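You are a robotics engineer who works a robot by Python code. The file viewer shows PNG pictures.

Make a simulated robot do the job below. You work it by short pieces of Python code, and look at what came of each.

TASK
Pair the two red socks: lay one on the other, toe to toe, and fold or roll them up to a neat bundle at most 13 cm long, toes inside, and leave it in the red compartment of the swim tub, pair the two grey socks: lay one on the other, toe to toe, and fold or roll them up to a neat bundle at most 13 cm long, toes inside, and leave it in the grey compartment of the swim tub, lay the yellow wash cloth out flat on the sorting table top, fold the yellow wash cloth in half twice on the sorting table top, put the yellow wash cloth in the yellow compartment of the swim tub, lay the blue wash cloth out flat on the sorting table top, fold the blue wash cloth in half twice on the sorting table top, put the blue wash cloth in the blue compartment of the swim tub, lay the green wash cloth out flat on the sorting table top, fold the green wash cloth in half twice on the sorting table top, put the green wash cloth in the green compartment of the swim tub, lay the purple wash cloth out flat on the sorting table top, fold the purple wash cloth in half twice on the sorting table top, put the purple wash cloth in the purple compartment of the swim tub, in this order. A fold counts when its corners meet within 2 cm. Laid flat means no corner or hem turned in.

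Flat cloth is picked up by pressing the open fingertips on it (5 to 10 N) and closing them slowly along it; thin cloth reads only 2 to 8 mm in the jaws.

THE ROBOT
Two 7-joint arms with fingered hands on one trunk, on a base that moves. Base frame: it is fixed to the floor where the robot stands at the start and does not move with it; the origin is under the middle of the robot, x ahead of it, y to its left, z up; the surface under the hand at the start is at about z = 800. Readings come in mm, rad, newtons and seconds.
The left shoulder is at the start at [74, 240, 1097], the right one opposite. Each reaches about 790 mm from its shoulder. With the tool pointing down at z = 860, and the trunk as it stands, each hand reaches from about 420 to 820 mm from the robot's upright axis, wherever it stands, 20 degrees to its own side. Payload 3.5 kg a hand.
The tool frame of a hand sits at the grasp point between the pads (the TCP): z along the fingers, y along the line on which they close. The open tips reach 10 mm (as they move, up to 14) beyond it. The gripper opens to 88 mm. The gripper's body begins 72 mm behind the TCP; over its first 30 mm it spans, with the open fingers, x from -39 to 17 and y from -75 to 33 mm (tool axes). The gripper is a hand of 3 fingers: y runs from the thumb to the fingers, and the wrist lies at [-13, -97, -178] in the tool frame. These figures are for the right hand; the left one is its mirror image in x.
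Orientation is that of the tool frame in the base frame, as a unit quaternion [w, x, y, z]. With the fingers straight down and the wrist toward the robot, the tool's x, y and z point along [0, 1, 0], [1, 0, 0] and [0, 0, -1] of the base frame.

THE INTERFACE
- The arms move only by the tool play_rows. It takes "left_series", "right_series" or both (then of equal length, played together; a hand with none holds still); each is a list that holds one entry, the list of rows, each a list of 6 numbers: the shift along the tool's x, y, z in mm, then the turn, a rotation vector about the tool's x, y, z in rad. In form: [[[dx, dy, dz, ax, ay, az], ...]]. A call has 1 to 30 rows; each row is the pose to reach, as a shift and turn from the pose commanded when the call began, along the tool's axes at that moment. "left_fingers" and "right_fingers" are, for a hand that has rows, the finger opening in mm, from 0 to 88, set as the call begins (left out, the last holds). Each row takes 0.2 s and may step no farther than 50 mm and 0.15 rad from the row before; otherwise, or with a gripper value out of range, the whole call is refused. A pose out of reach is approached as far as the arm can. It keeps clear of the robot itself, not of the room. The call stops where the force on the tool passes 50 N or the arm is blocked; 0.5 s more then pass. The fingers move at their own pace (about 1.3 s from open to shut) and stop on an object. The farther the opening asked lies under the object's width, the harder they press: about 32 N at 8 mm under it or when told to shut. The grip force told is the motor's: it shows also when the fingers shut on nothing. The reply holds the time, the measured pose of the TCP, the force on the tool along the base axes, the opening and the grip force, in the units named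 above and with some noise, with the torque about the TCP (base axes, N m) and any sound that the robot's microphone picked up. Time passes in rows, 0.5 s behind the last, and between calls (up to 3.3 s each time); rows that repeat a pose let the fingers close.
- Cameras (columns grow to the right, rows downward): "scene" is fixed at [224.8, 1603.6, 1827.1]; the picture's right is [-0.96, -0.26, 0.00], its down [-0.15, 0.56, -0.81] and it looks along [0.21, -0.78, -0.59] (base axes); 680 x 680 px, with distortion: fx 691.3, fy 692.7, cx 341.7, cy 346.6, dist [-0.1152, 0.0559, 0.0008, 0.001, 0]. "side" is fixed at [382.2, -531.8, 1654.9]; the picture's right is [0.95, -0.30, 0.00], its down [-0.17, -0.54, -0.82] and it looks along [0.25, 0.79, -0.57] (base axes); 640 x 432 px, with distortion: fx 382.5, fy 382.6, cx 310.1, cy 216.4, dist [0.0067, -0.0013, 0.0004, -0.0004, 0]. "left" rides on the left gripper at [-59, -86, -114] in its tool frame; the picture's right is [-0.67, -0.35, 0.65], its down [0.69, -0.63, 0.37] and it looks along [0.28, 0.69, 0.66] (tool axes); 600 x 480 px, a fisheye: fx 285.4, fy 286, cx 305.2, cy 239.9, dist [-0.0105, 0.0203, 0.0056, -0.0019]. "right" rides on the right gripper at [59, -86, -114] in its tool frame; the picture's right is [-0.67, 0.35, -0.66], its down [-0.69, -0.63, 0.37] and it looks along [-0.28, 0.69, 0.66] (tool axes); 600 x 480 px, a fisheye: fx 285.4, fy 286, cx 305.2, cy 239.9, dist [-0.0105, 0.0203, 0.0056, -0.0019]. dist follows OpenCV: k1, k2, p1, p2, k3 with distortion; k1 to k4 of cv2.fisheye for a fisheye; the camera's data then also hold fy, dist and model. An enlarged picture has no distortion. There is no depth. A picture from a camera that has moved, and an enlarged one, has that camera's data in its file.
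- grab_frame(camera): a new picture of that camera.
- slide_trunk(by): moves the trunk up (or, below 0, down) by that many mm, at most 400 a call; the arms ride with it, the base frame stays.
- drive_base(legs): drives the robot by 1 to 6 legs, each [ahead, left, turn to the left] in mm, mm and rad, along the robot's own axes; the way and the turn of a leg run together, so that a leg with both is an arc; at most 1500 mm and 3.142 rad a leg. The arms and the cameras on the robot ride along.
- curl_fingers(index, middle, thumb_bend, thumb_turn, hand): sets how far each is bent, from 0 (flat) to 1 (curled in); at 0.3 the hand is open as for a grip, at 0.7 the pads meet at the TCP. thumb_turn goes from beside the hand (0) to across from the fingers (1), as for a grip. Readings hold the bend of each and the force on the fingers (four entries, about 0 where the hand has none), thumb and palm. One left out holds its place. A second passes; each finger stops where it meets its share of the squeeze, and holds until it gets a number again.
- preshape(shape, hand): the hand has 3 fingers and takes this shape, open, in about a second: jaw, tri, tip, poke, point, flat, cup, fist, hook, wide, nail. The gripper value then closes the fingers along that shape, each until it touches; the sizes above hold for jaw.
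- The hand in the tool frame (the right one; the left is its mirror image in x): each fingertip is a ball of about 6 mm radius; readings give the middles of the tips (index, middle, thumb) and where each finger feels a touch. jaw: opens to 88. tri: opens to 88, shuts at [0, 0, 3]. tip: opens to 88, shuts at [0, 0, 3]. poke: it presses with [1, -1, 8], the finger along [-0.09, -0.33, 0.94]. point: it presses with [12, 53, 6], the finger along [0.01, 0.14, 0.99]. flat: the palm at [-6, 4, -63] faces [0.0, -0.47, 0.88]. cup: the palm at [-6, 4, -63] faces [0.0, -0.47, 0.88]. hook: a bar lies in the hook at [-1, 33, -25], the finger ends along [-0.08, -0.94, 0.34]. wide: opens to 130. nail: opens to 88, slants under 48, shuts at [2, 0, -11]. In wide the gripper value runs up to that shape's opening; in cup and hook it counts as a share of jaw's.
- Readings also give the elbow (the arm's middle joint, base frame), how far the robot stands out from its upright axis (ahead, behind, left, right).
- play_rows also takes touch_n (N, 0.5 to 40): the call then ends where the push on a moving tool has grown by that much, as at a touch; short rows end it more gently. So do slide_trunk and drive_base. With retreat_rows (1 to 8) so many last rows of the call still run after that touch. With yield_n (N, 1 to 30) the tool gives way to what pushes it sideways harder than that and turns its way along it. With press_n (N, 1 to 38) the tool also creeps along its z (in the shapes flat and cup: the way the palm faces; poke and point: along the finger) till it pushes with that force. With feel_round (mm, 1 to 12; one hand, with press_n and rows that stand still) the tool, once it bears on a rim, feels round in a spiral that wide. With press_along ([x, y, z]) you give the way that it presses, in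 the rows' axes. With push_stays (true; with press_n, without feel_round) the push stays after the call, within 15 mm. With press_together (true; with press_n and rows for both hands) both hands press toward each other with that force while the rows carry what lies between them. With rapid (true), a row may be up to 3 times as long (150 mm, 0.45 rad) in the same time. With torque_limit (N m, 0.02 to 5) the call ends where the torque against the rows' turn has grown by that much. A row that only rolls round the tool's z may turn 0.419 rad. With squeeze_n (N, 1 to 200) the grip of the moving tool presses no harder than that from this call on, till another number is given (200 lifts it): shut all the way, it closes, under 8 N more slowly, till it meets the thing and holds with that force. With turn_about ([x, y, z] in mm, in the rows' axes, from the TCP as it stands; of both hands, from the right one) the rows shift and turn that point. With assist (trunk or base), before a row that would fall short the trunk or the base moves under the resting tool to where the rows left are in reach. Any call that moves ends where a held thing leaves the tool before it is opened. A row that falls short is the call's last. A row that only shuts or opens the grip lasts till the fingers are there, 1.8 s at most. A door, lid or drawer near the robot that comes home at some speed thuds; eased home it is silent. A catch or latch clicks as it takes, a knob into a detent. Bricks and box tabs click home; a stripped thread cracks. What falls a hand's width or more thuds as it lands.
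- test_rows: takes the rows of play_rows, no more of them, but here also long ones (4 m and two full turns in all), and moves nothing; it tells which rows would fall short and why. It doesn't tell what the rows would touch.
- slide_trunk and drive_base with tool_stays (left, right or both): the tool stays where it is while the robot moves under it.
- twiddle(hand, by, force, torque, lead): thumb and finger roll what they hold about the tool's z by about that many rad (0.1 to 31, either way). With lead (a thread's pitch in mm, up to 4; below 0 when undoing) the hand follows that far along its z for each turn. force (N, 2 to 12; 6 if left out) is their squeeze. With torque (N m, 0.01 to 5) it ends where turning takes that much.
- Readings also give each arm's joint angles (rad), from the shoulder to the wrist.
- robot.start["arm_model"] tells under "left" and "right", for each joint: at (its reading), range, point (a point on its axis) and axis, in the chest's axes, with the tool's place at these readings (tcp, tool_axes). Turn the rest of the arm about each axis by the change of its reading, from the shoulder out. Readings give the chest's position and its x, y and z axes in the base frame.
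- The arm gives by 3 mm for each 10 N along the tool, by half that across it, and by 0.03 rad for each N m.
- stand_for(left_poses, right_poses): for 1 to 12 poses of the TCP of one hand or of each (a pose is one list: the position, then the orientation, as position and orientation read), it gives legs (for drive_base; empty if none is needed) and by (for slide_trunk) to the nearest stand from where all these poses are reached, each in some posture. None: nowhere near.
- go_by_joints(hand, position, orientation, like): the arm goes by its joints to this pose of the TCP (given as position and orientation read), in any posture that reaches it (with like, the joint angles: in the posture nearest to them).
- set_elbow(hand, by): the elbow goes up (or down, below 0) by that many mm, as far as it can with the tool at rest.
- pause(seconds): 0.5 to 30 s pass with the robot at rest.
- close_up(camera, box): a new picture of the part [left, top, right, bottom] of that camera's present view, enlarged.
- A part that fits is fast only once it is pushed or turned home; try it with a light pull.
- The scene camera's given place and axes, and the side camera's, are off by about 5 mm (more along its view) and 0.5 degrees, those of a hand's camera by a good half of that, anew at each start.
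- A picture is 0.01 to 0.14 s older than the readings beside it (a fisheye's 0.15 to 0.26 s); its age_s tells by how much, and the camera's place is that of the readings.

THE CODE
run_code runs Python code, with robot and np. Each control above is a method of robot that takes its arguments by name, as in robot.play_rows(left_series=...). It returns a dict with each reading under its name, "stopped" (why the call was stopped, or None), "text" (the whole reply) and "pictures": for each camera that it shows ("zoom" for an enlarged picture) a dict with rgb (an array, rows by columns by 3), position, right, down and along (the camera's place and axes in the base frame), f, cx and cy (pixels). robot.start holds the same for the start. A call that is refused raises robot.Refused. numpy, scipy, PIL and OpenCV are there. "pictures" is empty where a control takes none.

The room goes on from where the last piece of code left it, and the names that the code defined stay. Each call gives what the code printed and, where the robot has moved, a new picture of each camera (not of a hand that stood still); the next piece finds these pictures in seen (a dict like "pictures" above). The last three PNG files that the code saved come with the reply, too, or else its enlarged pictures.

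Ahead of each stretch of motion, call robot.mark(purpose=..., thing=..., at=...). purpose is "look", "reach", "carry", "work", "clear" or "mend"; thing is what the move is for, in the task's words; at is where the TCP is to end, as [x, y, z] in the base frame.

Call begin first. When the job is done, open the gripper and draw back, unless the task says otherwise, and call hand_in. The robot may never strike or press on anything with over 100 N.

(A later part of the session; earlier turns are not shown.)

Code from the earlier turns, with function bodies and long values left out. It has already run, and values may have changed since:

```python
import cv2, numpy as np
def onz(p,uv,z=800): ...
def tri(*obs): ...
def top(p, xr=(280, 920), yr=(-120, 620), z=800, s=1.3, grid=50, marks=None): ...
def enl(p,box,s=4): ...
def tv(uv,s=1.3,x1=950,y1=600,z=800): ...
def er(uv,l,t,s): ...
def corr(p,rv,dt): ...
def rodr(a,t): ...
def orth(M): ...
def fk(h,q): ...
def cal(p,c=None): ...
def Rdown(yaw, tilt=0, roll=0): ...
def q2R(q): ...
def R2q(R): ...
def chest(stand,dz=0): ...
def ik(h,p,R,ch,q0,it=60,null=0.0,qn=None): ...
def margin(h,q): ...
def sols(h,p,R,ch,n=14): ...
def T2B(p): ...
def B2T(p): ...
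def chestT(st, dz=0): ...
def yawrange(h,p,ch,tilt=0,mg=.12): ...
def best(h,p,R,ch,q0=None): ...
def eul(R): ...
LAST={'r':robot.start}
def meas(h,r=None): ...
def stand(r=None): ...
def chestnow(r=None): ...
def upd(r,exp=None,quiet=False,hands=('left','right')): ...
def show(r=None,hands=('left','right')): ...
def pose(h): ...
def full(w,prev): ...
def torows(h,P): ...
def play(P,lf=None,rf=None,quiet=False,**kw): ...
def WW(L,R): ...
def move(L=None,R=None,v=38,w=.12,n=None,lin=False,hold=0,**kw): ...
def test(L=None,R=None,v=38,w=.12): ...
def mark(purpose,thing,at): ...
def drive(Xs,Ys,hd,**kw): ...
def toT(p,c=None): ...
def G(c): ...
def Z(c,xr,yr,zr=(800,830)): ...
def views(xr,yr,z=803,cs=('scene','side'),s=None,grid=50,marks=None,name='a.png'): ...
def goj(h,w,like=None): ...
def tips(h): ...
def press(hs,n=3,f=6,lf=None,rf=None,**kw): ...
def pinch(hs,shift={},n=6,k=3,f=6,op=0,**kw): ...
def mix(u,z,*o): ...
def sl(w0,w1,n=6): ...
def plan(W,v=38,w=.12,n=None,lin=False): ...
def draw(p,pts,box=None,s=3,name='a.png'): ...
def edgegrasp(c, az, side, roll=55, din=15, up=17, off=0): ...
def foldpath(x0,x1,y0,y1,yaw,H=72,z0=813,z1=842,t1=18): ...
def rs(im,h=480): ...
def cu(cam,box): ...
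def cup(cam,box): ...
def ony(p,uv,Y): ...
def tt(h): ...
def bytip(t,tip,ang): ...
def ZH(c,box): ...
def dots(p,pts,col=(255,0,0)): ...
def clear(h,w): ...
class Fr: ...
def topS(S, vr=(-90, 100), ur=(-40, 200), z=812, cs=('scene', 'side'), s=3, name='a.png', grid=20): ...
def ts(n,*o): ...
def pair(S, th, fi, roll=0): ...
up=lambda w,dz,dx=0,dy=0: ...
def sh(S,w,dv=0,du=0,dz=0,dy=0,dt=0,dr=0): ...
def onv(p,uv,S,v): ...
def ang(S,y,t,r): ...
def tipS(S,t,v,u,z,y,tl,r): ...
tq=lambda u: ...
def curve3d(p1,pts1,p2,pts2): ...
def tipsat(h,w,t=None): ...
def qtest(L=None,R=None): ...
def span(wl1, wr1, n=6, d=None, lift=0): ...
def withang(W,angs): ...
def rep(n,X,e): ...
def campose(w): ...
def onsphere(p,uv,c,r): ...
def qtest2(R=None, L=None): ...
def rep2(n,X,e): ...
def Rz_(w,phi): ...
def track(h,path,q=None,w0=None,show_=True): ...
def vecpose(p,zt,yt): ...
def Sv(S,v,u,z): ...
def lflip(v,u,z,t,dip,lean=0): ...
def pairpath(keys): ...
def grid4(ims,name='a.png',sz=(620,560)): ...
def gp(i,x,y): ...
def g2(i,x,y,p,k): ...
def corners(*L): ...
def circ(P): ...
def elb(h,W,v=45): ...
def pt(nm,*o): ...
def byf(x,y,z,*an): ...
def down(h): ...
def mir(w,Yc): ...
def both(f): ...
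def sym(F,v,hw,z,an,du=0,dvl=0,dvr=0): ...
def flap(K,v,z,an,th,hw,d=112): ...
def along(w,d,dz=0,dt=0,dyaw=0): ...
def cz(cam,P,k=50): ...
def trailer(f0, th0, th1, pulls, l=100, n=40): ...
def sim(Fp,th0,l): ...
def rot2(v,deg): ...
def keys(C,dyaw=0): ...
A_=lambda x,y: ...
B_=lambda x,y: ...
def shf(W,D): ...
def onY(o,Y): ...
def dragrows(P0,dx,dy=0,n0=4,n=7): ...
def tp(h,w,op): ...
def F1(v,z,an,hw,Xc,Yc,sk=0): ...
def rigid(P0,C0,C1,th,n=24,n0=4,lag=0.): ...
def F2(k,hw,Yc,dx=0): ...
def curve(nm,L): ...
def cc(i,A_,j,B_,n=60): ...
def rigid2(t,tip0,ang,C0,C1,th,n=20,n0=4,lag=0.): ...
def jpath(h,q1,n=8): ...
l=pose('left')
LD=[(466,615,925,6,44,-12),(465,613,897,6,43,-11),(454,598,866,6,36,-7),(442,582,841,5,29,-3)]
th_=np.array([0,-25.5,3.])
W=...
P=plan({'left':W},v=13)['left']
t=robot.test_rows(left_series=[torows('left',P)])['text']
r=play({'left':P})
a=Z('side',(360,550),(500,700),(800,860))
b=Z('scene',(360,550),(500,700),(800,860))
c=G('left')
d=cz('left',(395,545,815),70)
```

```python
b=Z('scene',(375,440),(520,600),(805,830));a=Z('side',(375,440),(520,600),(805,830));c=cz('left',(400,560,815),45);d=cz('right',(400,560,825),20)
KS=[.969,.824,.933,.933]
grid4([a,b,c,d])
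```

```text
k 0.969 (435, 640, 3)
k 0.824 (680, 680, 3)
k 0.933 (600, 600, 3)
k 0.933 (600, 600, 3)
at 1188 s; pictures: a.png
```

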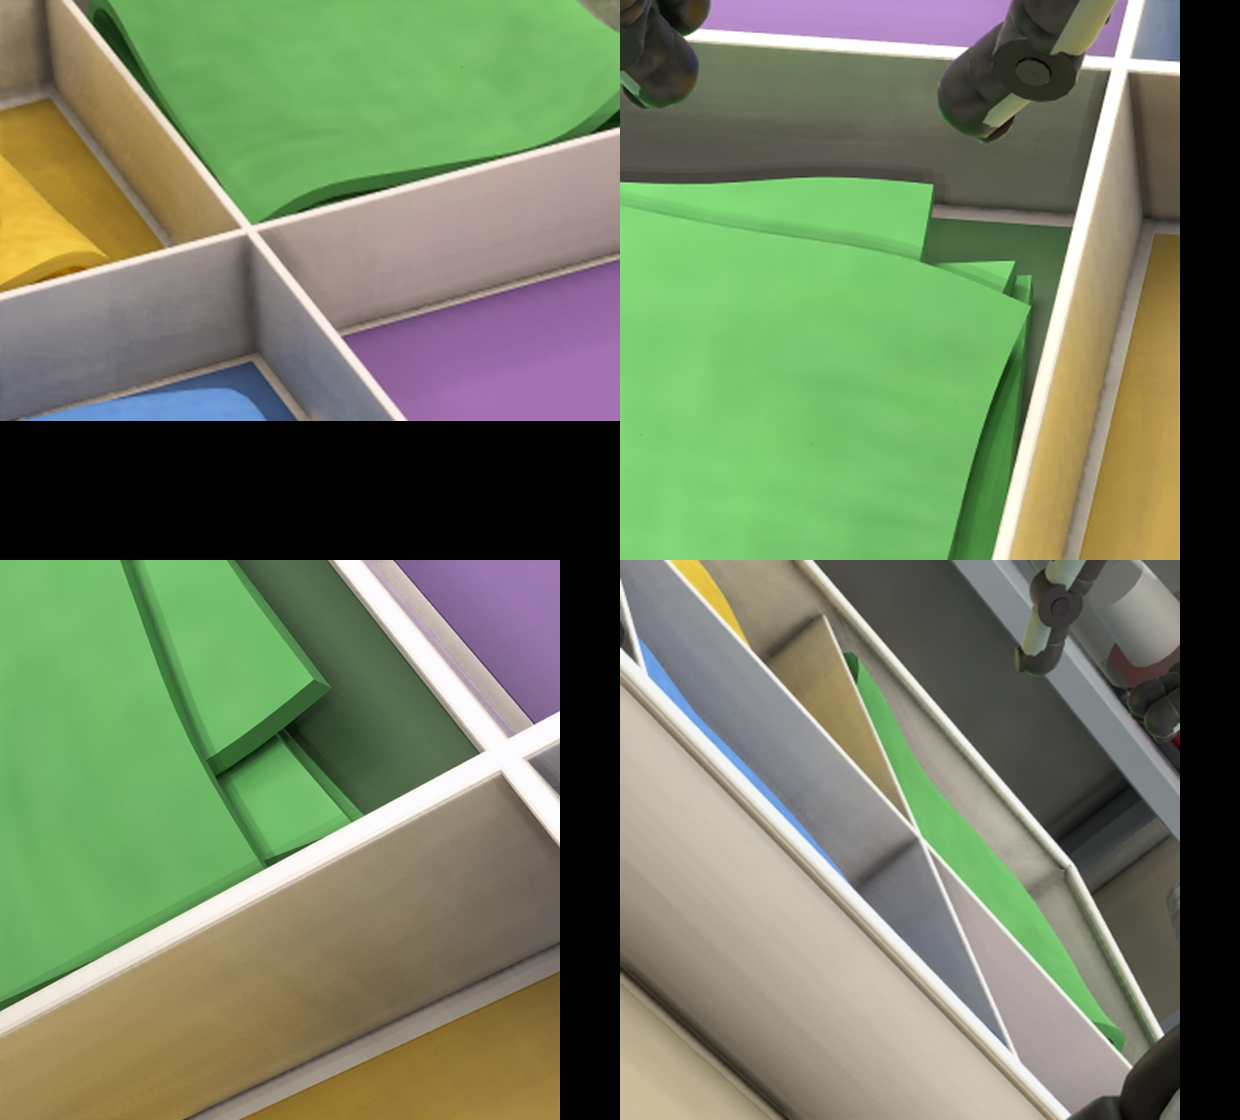

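```python
P0=corners((gp(1,1030,307),gp(2,272,868),gp(0,254,222)),(gp(1,933,184),gp(2,318,678)),(gp(1,1014,261),gp(2,350,821)))
print('T4',onz(*gp(1,1031,276),807.5).round(),'cross',pt('x',gp(0,250,228),gp(1,1121,64),gp(2,503,755)))
for uv in [(900,258),(800,230),(700,208),(625,195)]: print('T1 end',onz(*gp(1,*uv),824).round())
for uv in [(830,177),(720,183)]: print('T2 end',onz(*gp(1,*uv),819).round())
```

```text
Traceback (most recent call last):
  File "code509", line 1, in <module>
    P0=corners((gp(1,1030,307),gp(2,272,868),gp(0,254,222)),(gp(1,933,184),gp(2,318,678)),(gp(1,1014,261),gp(2,350,821)))
  File "code284", line 4, in corners
    X,e=tri(*o);rep('T%d'%(i+1),X,e);P.append(X)
                ~~~^^^^^^^^^^^^^^^^^
  File "code206", line 1, in rep
    def rep(n,X,e): print(n,np.r_[S.inv(X),X[2]].round(1),e)
                                  ^^^^^
AttributeError: 'tuple' object has no attribute 'inv'
at 1188 s; pictures: none, as the robot has not moved
```

```python
def rep(n,X,e): print(n,np.array(X).round(1),e)
P0=corners((gp(1,1030,307),gp(2,272,868),gp(0,254,222)),(gp(1,933,184),gp(2,318,678)),(gp(1,1014,261),gp(2,350,821)))
print('T4',onz(*gp(1,1031,276),807.5).round(),'cross',pt('x',gp(0,250,228),gp(1,1121,64),gp(2,503,755)))
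for uv in [(900,258),(800,230),(700,208),(625,195)]: print('T1 end',onz(*gp(1,*uv),824).round())
for uv in [(830,177),(720,183)]: print('T2 end',onz(*gp(1,*uv),819).round())
```

```text
T1 [389.1 561.4 816.8] [2.0, 1.1, 1.7]
T2 [408.3 540.3 819.7] [0.3, 0.3]
T3 [393.1 548.8 811.4] [0.1, 0.1]
{'12': (29, 29), '13': (14, 13), '23': (19, 17)}
x [377. 527. 839.] [0.5, 0.1, 0.7]
T4 [391. 548. 808.] cross [376.6 526.6 838.8]
T1 end [410. 561. 824.]
T1 end [428. 556. 824.]
T1 end [446. 553. 824.]
T1 end [460. 551. 824.]
T2 end [427. 540. 819.]
T2 end [446. 543. 819.]
at 1188 s; pictures: none, as the robot has not moved
```

```python
mark('mend','green wash cloth',(409,546,820))
r=robot.preshape(shape='poke',hand='left');LAST['r']=r
A5=(15,14,0)
tpl=np.array([-2.2,-0.2,2.7])
W=[bytip(tpl,(428,555,865),A5),bytip(tpl,(432,547,840),A5),bytip(tpl,(432,546.5,825),A5)]
P=plan({'left':W},v=20)['left'];t=robot.test_rows(left_series=[torows('left',P)])['text'];print(t[:100]);assert 'every row' in t
r=play({'left':P})
print(tt('left'),tips('left').round(1))
b=Z('scene',(375,470),(520,600),(805,830));a=Z('side',(375,470),(520,600),(805,830));c=cz('left',(415,555,815),80)
grid4([a,b,c])
```

```text
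every row is in reach
left fingertips at the last pose, as now bent (base frame): [[653.0, 804.0, 82
t 1191.5 stopped: None
  L [432.  545.9 828.3] [14.8 13.6  0.1] F [-0.4  0.3 -0.7] open 0.0 grip 0.0 q [ 1.4  1.1 -1.7  1.1  1.  -0.5  1.4]
  > left joints allow a turn about the tool's z of: [0.175, -1.222]
[[ -1.7  -0.2   2.6]
 [  7.   -3.2 -40. ]
 [ -4.9  -3.5 -35. ]] [[432.8 544.4 825.7]
 [418.1 549.4 866.4]
 [422.  538.1 861.5]]
k 0.969 (435, 640, 3)
k 0.824 (680, 680, 3)
k 0.933 (600, 600, 3)
at 1191 s; pictures: scene, left, side, a.png
```

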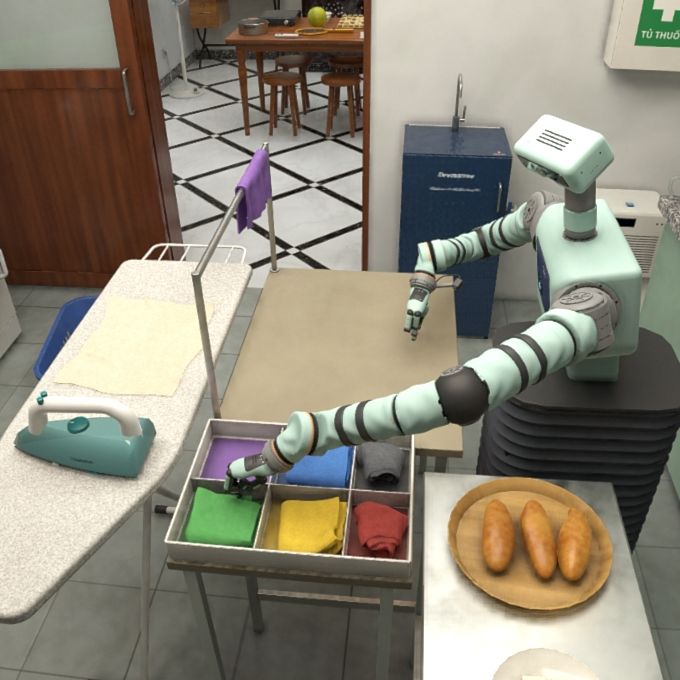

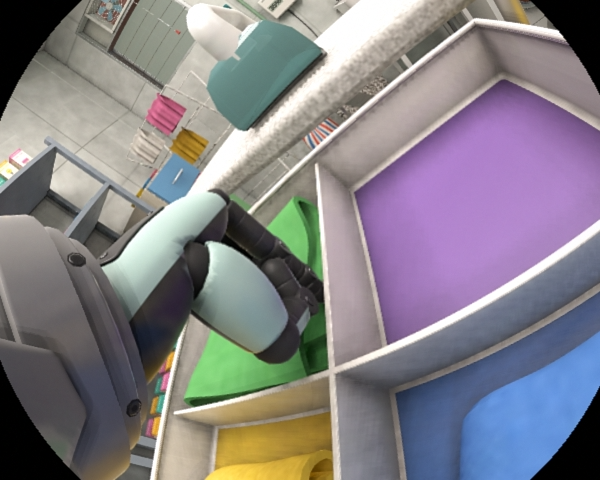

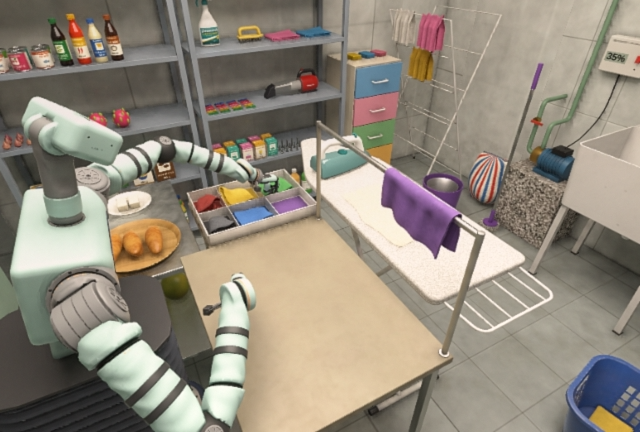

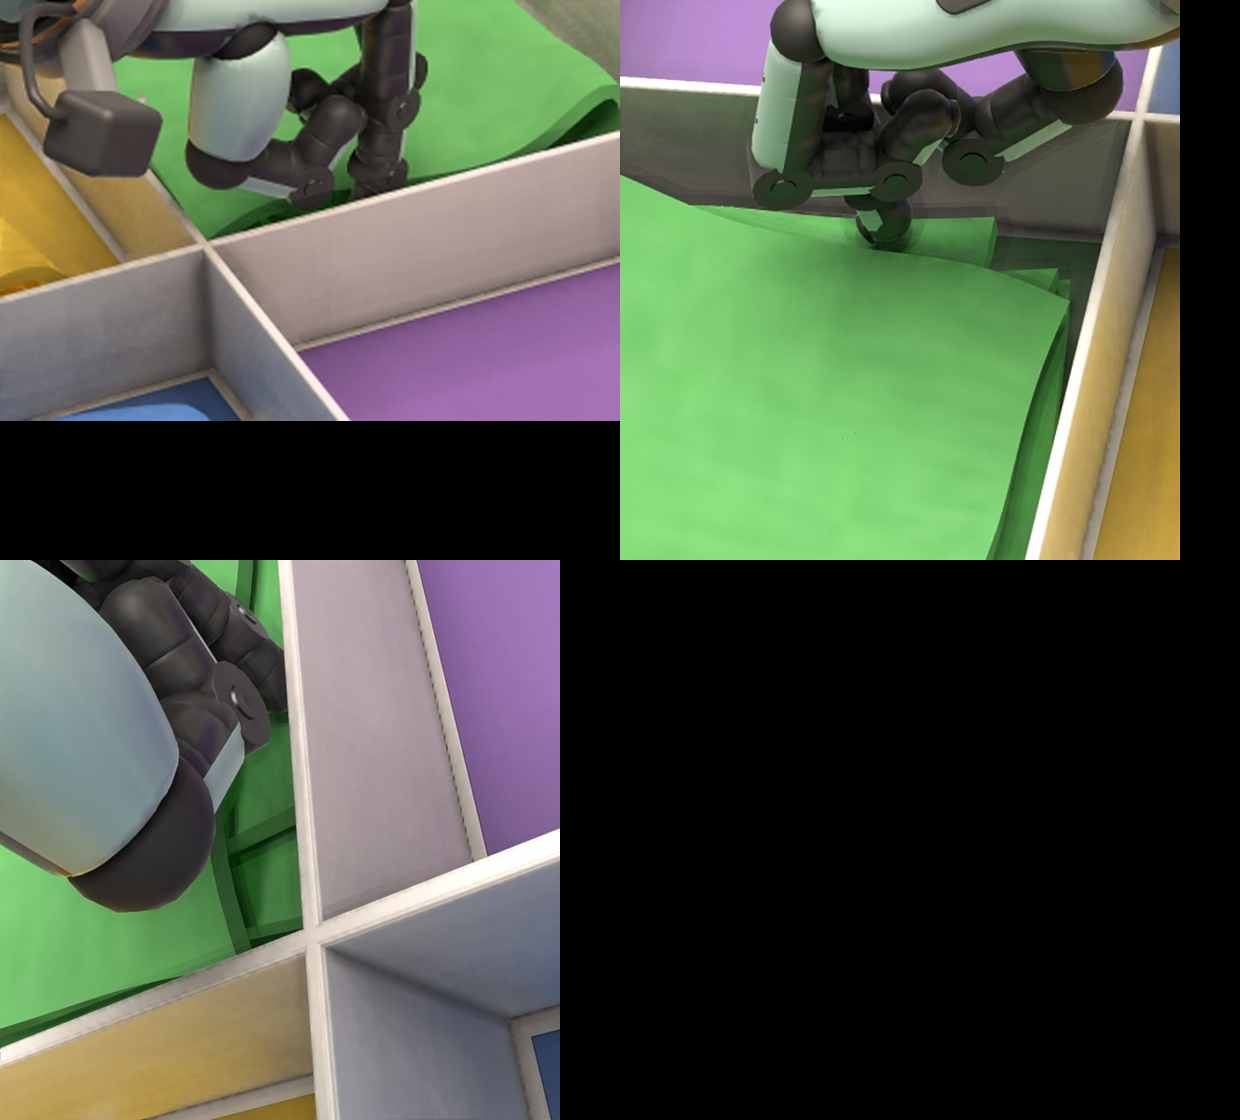

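```python
tpl=tt('left')[0].copy();A5=(15,5,0)
p0=bytip(tpl,(433,547,823),A5)
r=move(L=[p0],n=3,quiet=True)
r=play({'left':dragrows(p0,-22,0,n0=5,n=8)},press_n=2,press_along=down('left'))
print(tips('left').round(1))
b=Z('scene',(375,470),(520,600),(805,830));a=Z('side',(375,470),(520,600),(805,830));c=cz('left',(415,555,815),80)
grid4([a,b,c])
```

```text
t 1195.5 stopped: None
  L [408.9 546.6 818.6] [15.1  4.9  0. ] F [ 0.6 -0.1  0.7] open 0.0 grip 0.0 q [ 1.5  1.1 -1.8  1.1  1.4 -0.5  1.1]
  > left joints allow a turn about the tool's z of: [0.0, -1.222]
[[406.9 544.5 816.9]
 [400.7 551.6 858.2]
 [403.9 540.1 853.2]]
k 0.969 (435, 640, 3)
k 0.824 (680, 680, 3)
k 0.933 (600, 600, 3)
at 1196 s; pictures: scene, left, side, a.png
```

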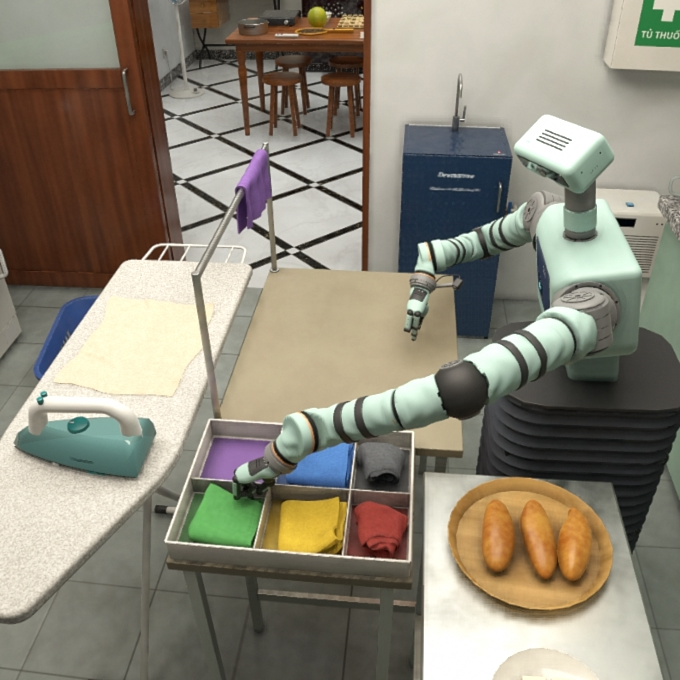

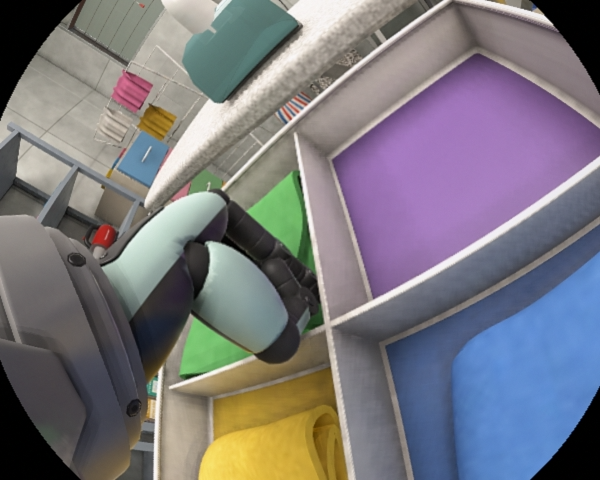

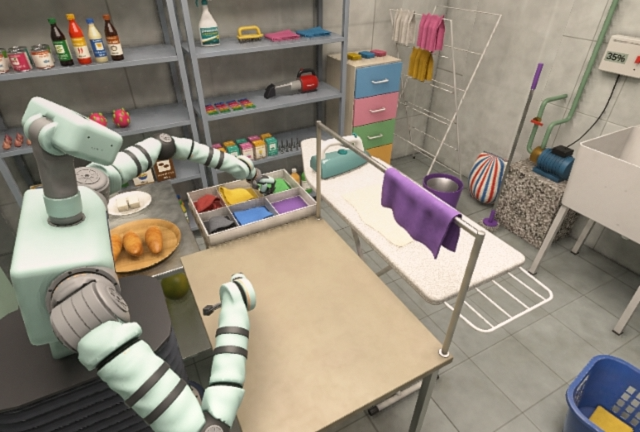

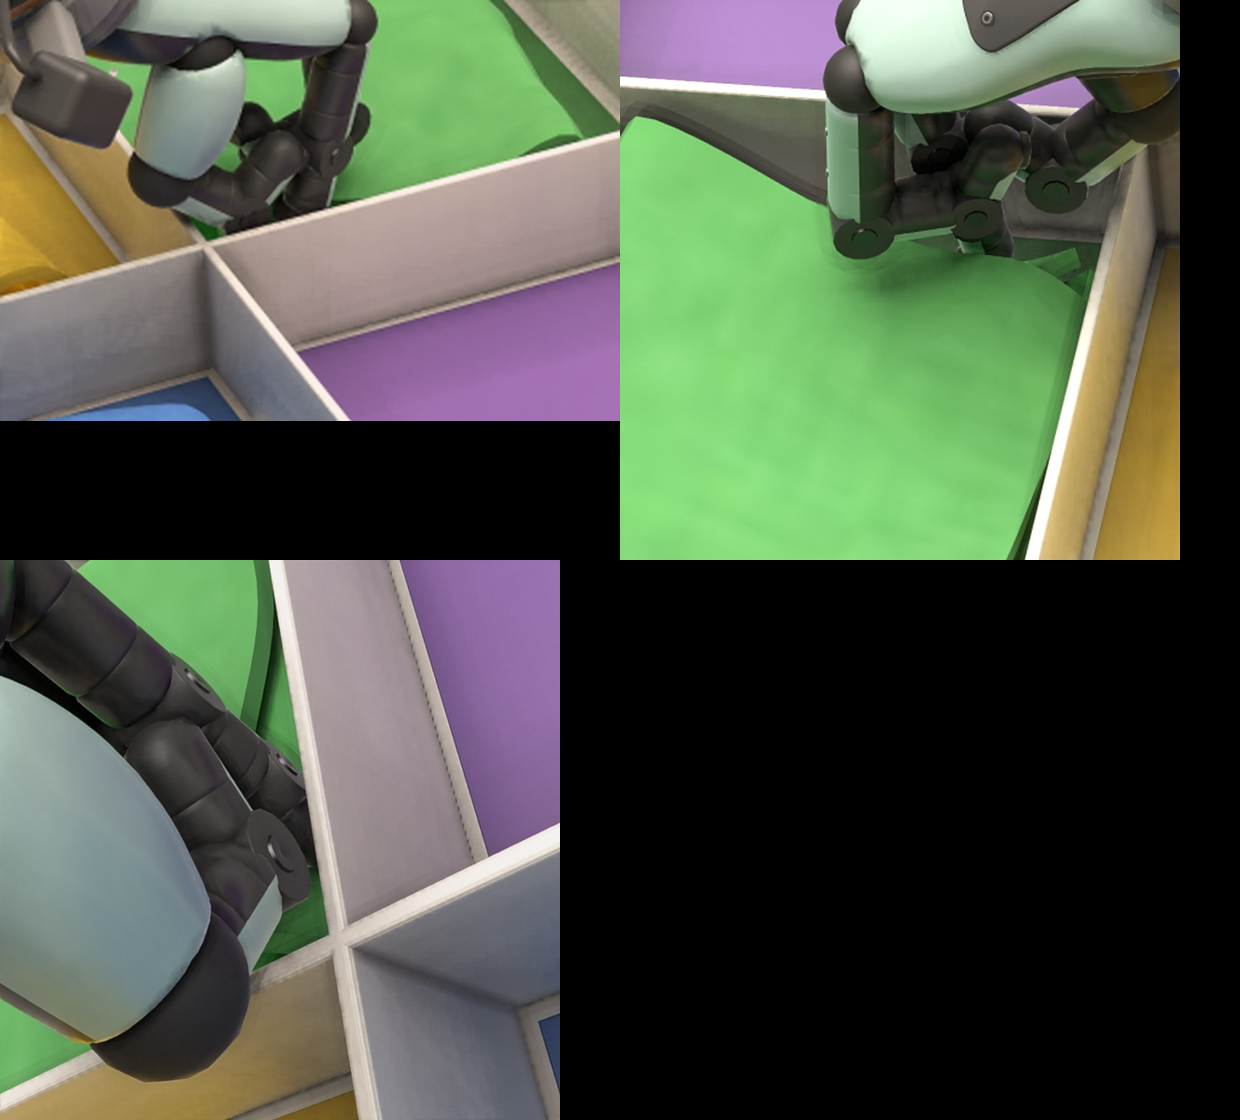

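```python
W=[bytip(tpl,(408,546,832),A5),bytip(tpl,(408,560,862),A5),bytip(tpl,(404,596,872),A5)]
P=plan({'left':W},v=16)['left'];t=robot.test_rows(left_series=[torows('left',P)])['text'];print(t[:100]);assert 'every row' in t
r=play({'left':P})
b=Z('scene',(375,470),(520,600),(805,830));a=Z('side',(375,470),(520,600),(805,830));c=cz('left',(395,550,815),60);d=Z('scene',(360,550),(500,700),(800,860))
KS=[.969,.824,.933,.824]
grid4([a,b,c,d])
```

```text
every row is in reach
left fingertips at the last pose, as now bent (base frame): [[611.0, 848.0, 87
t 1197.3 stopped: None
  L [405.5 597.9 876.2] [15.1  4.9 -0.2] F [0.1 0.1 0. ] open 0.0 grip 0.0 q [ 1.5  1.2 -1.7  1.1  1.7 -0.6  0.8]
  > left joints allow a turn about the tool's z of: [0.0, -1.222]
k 0.969 (435, 640, 3)
k 0.824 (680, 680, 3)
k 0.933 (600, 600, 3)
k 0.824 (680, 680, 3)
at 1197 s; pictures: scene, left, side, a.png
```

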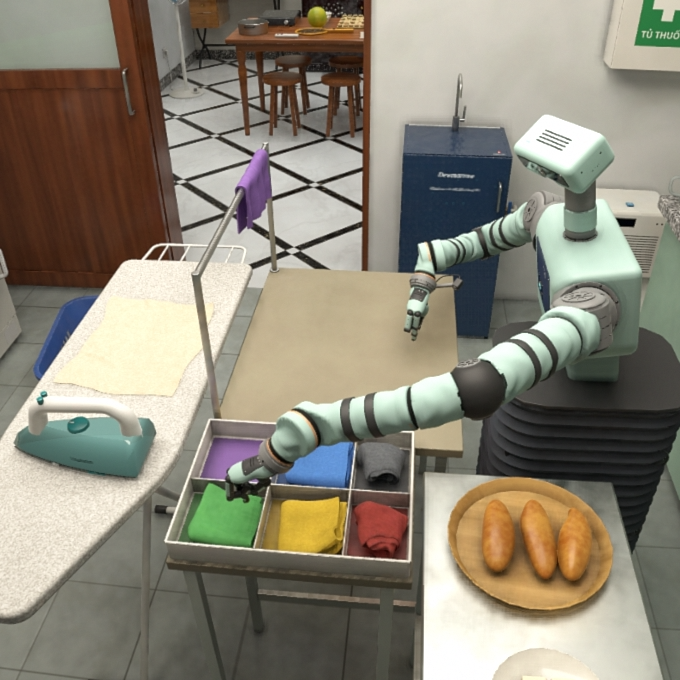

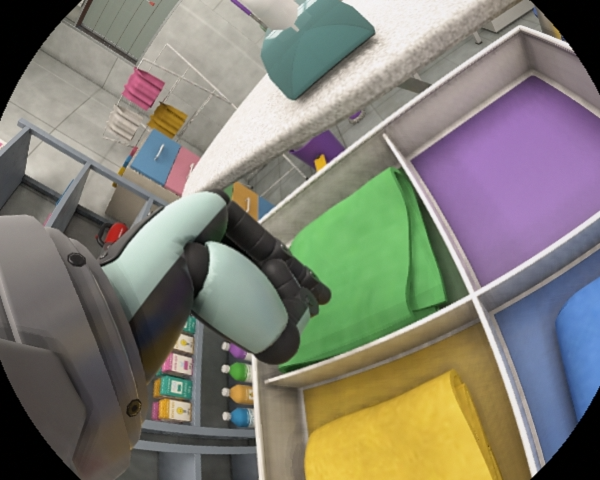

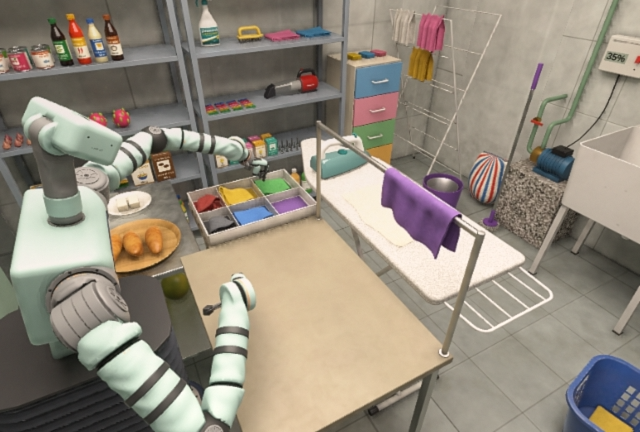

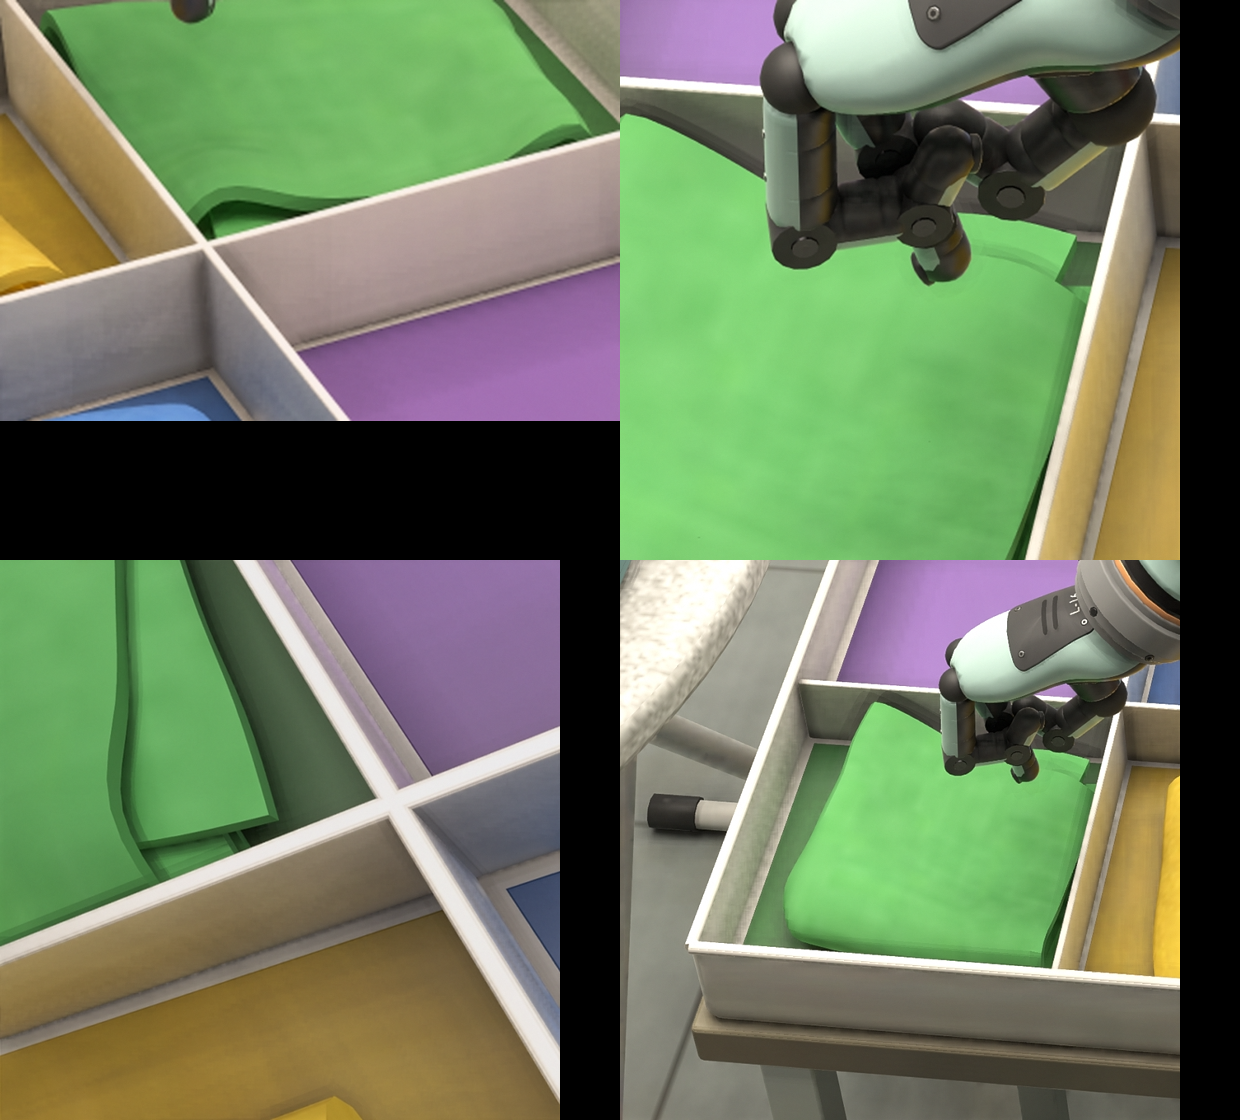

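```python
P0=corners((gp(1,1085,300),gp(2,150,882),gp(0,192,222)),(gp(1,1076,236),gp(2,269,816)))
print('T3',onz(*gp(2,240,850),812).round(),'T4',onz(*gp(2,250,845),807.5).round())
print('T1 ruck',pt('r',gp(0,228,187),gp(2,108,775)))
print('Ctop',tri(gp(0,575,128),gp(1,628,115)))
print('T2 side',onz(*gp(2,145,842),820).round())
```

```text
T1 [385.3 565.6 822.1] [2.4, 1.2, 1.7]
T2 [389.6 545.3 819.2] [0.6, 0.6]
{'12': (21, 21)}
T3 [389. 553. 812.] T4 [391. 552. 808.]
r [399. 563. 832.] [2.1, 2.1]
T1 ruck [399.4 563.1 832.2]
Ctop (array([491. , 536.7, 837.8]), [0.6, 0.6])
T2 side [394. 565. 820.]
at 1197 s; pictures: none, as the robot has not moved
```

```python
p0=bytip(tpl,(392.5,596,824),A5)
mark('mend','green wash cloth',(392,570,822))
r=move(L=[bytip(tpl,(396,597,845),A5),p0],v=14,quiet=True)
print(tips('left')[0].round(1))
r=play({'left':dragrows(p0,0,-27,n0=5,n=9)},press_n=2,press_along=down('left'))
print(tips('left').round(1))
b=Z('scene',(375,470),(520,600),(805,830));a=Z('side',(375,470),(520,600),(805,830));c=cz('left',(395,550,815),80);d=Z('scene',(360,550),(500,700),(800,860))
grid4([a,b,c,d])
```

```text
[387.6 593.9 825.4]
t 1202.1 stopped: None
  L [390.  569.7 827.3] [15.1  4.9  0. ] F [-0.3 -0.   1. ] open 0.0 grip 0.1 q [ 1.5  1.2 -1.8  1.2  1.4 -0.5  1.1]
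  > left joints allow a turn about the tool's z of: [0.0, -1.396]
[[390.9 567.9 824.4]
 [381.8 574.8 866.9]
 [385.8 562.2 860.3]]
k 0.969 (435, 640, 3)
k 0.824 (680, 680, 3)
k 0.933 (600, 600, 3)
k 0.824 (680, 680, 3)
at 1202 s; pictures: scene, left, side, a.png
```

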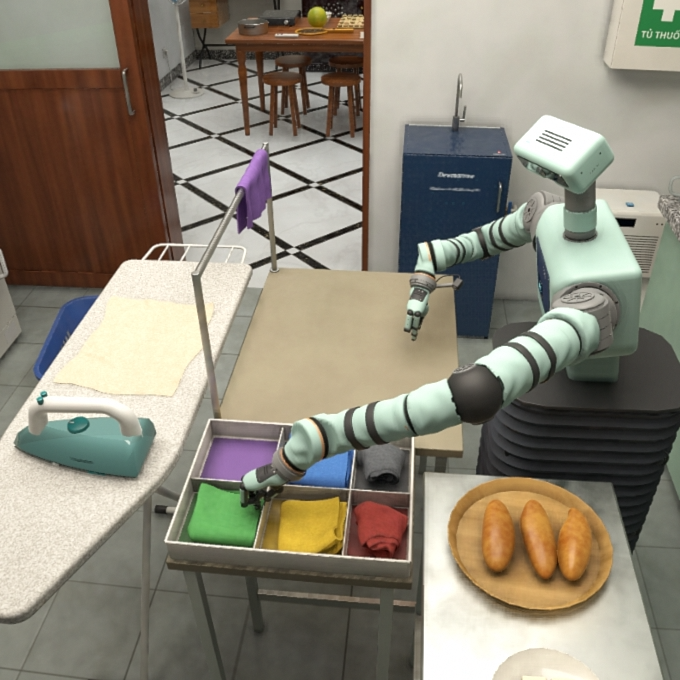

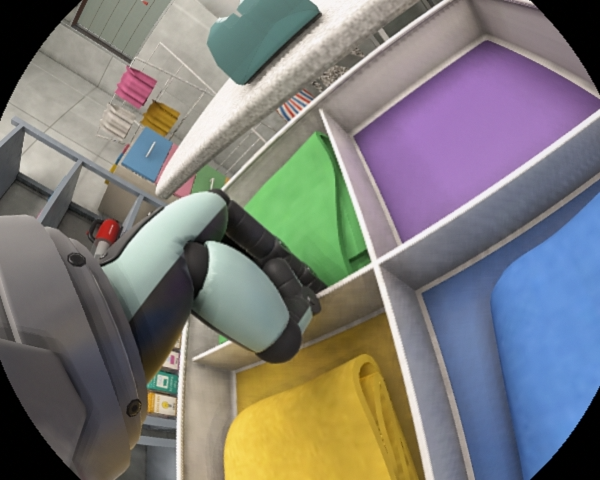

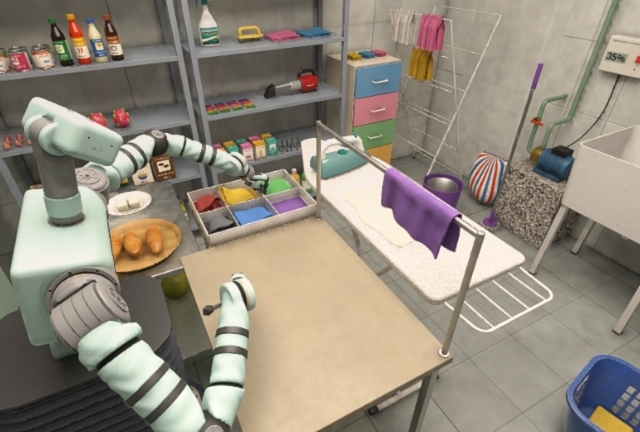

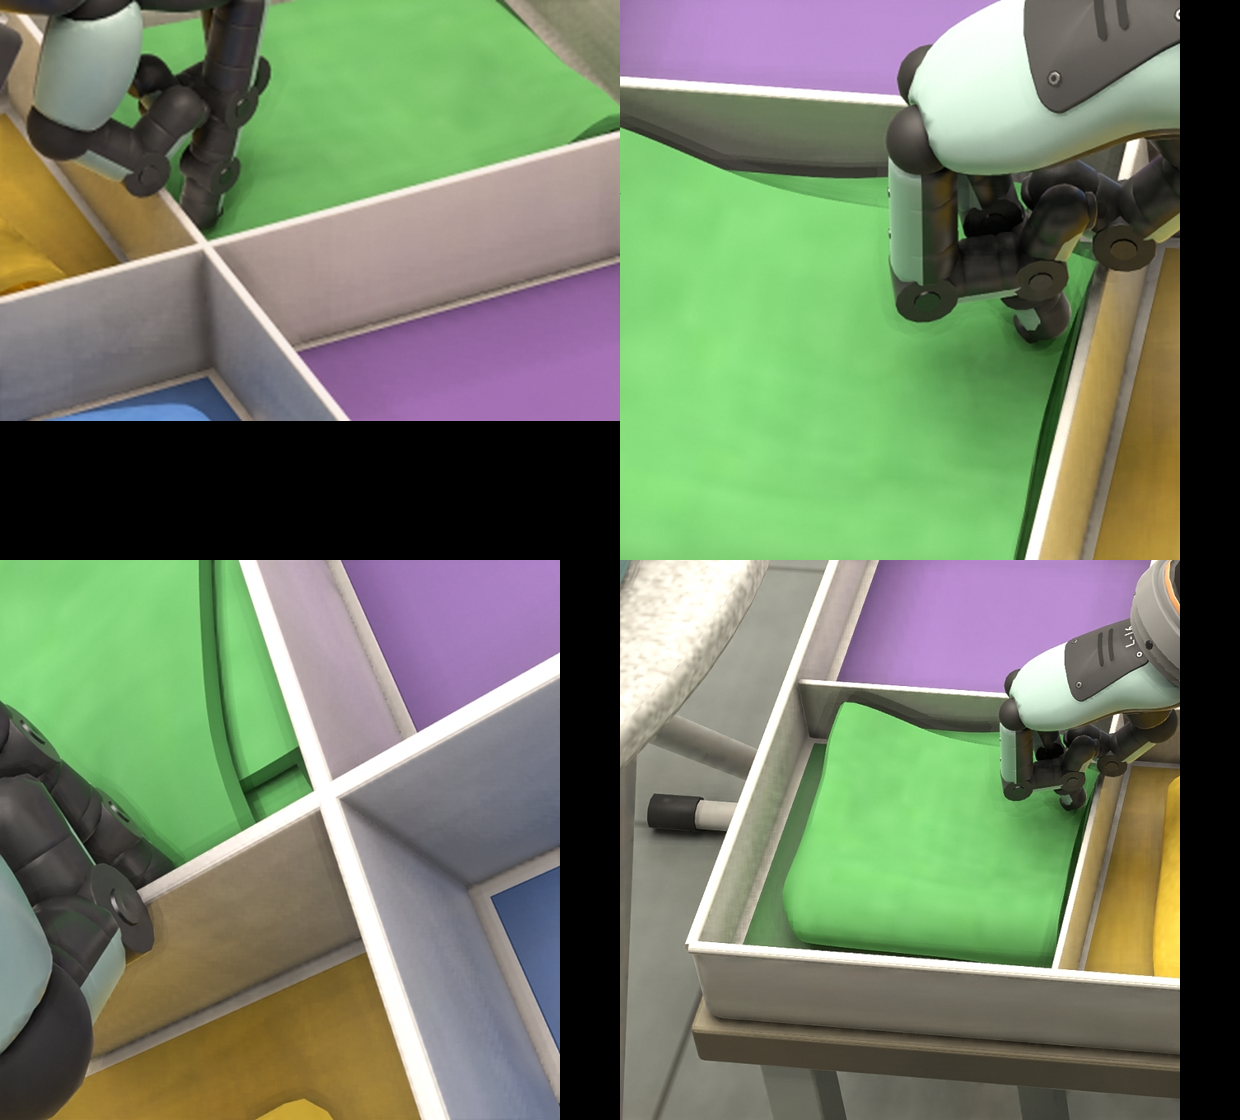

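```python
print(tri(gp(1,1095,260),gp(2,255,825)))
for z in (818,822,826): print(z,'T1 end',onz(*gp(2,235,800),z).round(),onz(*gp(2,205,660),z).round(),'T2 side',onz(*gp(2,245,782),z).round(),onz(*gp(2,298,750),z).round(),'T1',onz(*gp(1,1095,260),z).round(),'T2 end',onz(*gp(1,885,178),z).round(),'T1end',onz(*gp(1,885,208),z).round())
```

```text
(array([387.6, 548.9, 819.1]), [4.4, 4.4])
818 T1 end [400. 552. 818.] [434. 551. 818.] T2 side [402. 549. 818.] [403. 538. 818.] T1 [384. 551. 818.] T2 end [436. 532. 818.] T1end [434. 541. 818.]
822 T1 end [397. 550. 822.] [430. 548. 822.] T2 side [399. 547. 822.] [399. 536. 822.] T1 [383. 554. 822.] T2 end [435. 535. 822.] T1end [433. 544. 822.]
826 T1 end [394. 547. 826.] [425. 546. 826.] T2 side [396. 545. 826.] [396. 534. 826.] T1 [382. 558. 826.] T2 end [433. 539. 826.] T1end [431. 547. 826.]
at 1202 s; pictures: none, as the robot has not moved
```

```python
p0=pose('left')
r=play({'left':dragrows(p0,1,-12,n0=3,n=6)},press_n=3.5,press_along=down('left'))
print(tips('left').round(1))
t0=tips('left')[0]
W=[bytip(tpl,t0+[0,0,8],A5),bytip(tpl,t0+[8,8,34],A5),bytip(tpl,(430,585,880),A5)]
r=move(L=W,v=14)
b=Z('scene',(375,470),(520,600),(805,830));a=Z('side',(375,470),(520,600),(805,830));c=cz('left',(395,545,815),60);d=Z('scene',(360,550),(500,700),(800,860))
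grid4([a,b,c,d])
```

```text
t 1204.4 stopped: None
  L [391.5 558.1 827.1] [14.8  4.9 -0.1] F [-0.5  1.5  5.3] open 0.0 grip 0.0 q [ 1.5  1.2 -1.8  1.2  1.3 -0.6  1.1]
  > left joints allow a turn about the tool's z of: [0.0, -1.396]
[[391.1 556.4 824.8]
 [383.3 563.3 866.7]
 [386.8 551.9 861.8]]
t 1206.4 stopped: None
  L [429.3 586.7 880.4] [14.8  4.7  0.1] F [ 0.6 -0.5  0.5] open 0.0 grip 0.0 q [ 1.5  1.1 -1.7  0.9  1.7 -0.7  0.7]
  > left joints allow a turn about the tool's z of: [0.524, -1.047]
k 0.969 (435, 640, 3)
k 0.824 (680, 680, 3)
k 0.933 (600, 600, 3)
k 0.824 (680, 680, 3)
at 1206 s; pictures: scene, left, side, a.png
```

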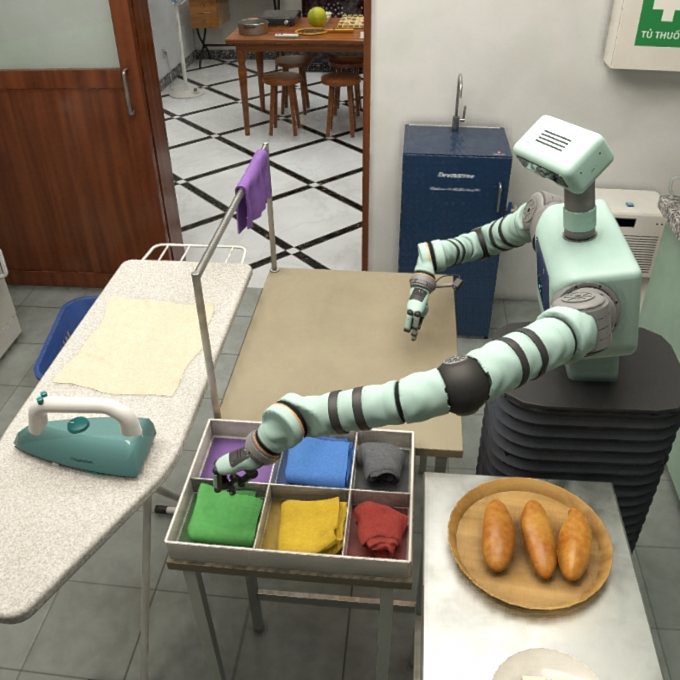

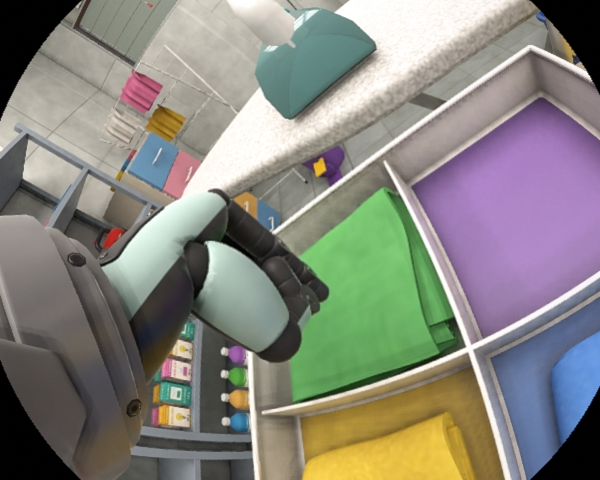

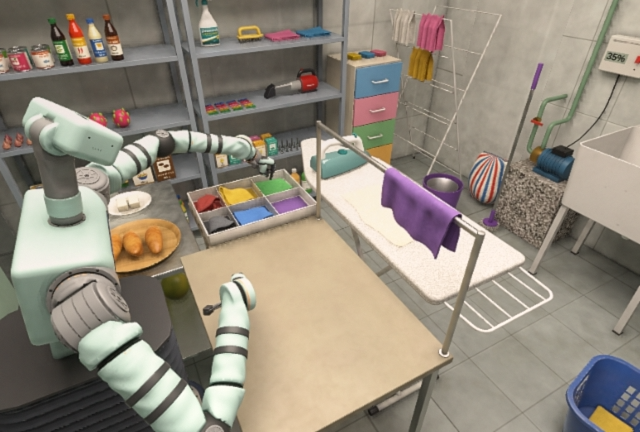

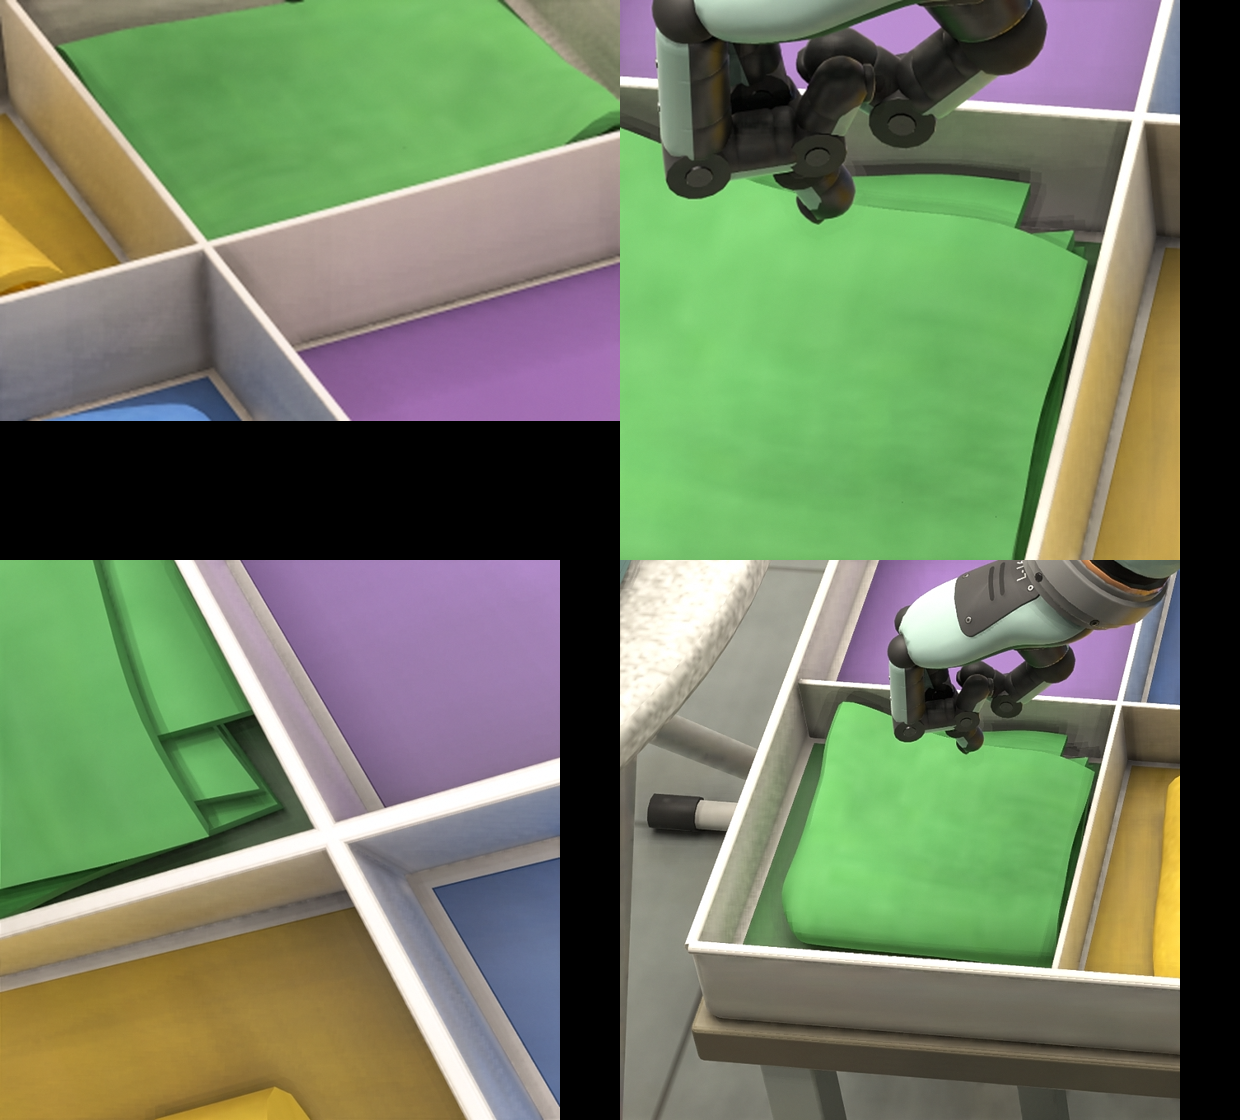

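```python
P0=corners((gp(1,1088,261),gp(2,207,833)),(gp(1,1030,183),gp(2,252,710)),(gp(1,1074,229),gp(2,257,790)),(gp(1,1083,242),gp(2,277,804)))
print('cross',tri(gp(0,206,245),gp(1,1141,117),gp(2,329,836)))
print('Ctop',onz(*gp(3,846,703),838).round(), 'loop',onz(*gp(0,56,48),836).round())
```

```text
T1 [387.3 550.4 817.2] [1.8, 1.8]
T2 [402.9 533.4 822.2] [1.3, 1.3]
T3 [392.2 539.9 815.3] [1.4, 1.4]
T4 [390.6 538.9 809.9] [1.2, 1.2]
{'12': (24, 23), '13': (12, 12), '14': (14, 12), '23': (14, 13), '24': (18, 14), '34': (6, 2)}
cross (array([377.7, 527.9, 839. ]), [1.0, 1.7, 2.2])
Ctop [505. 538. 838.] loop [380. 649. 836.]
at 1206 s; pictures: none, as the robot has not moved
```

```python
p0=bytip(tpl,(418,541,826),A5)
mark('mend','green wash cloth',(399,544,822))
r=move(L=[bytip(tpl,(421,552,858),A5),bytip(tpl,(418,541.5,840),A5),p0],v=16,quiet=True)
t0=tips('left')[0];print(t0.round(1))
p0=pose('left')+[418-t0[0],540-t0[1],0,0,0,0]
r=play({'left':dragrows(p0,-20,3,n0=6,n=7)},press_n=2,press_along=down('left'))
print(tips('left').round(1))
t0=tips('left')[0]
W=[bytip(tpl,t0+[0,1,8],A5),bytip(tpl,t0+[6,10,36],A5),bytip(tpl,(430,585,880),A5)]
r=move(L=W,v=14)
b=Z('scene',(375,470),(520,600),(805,830));a=Z('side',(375,470),(520,600),(805,830));c=cz('left',(395,545,815),60);d=Z('scene',(360,550),(500,700),(800,860))
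grid4([a,b,c,d])
```

```text
[417.7 540.4 826.8]
t 1210.9 stopped: None
  L [399.5 543.7 823. ] [15.   4.8 -0.1] F [ 3.2 -1.   2.6] open 0.0 grip 0.0 q [ 1.5  1.2 -1.8  1.2  1.3 -0.6  1.2]
  > left joints allow a turn about the tool's z of: [0.0, -1.396]
[[401.1 542.4 819.9]
 [391.3 548.8 862.6]
 [396.2 537.5 857.6]]
t 1213.2 stopped: None
  L [429.8 586.8 882.3] [14.9  4.8 -0. ] F [ 0.3 -0.8  0.4] open 0.0 grip 0.0 q [ 1.5  1.1 -1.7  0.9  1.7 -0.7  0.7]
  > left joints allow a turn about the tool's z of: [0.524, -1.047]
k 0.969 (435, 640, 3)
k 0.824 (680, 680, 3)
k 0.933 (600, 600, 3)
k 0.824 (680, 680, 3)
at 1213 s; pictures: scene, side, a.png
```

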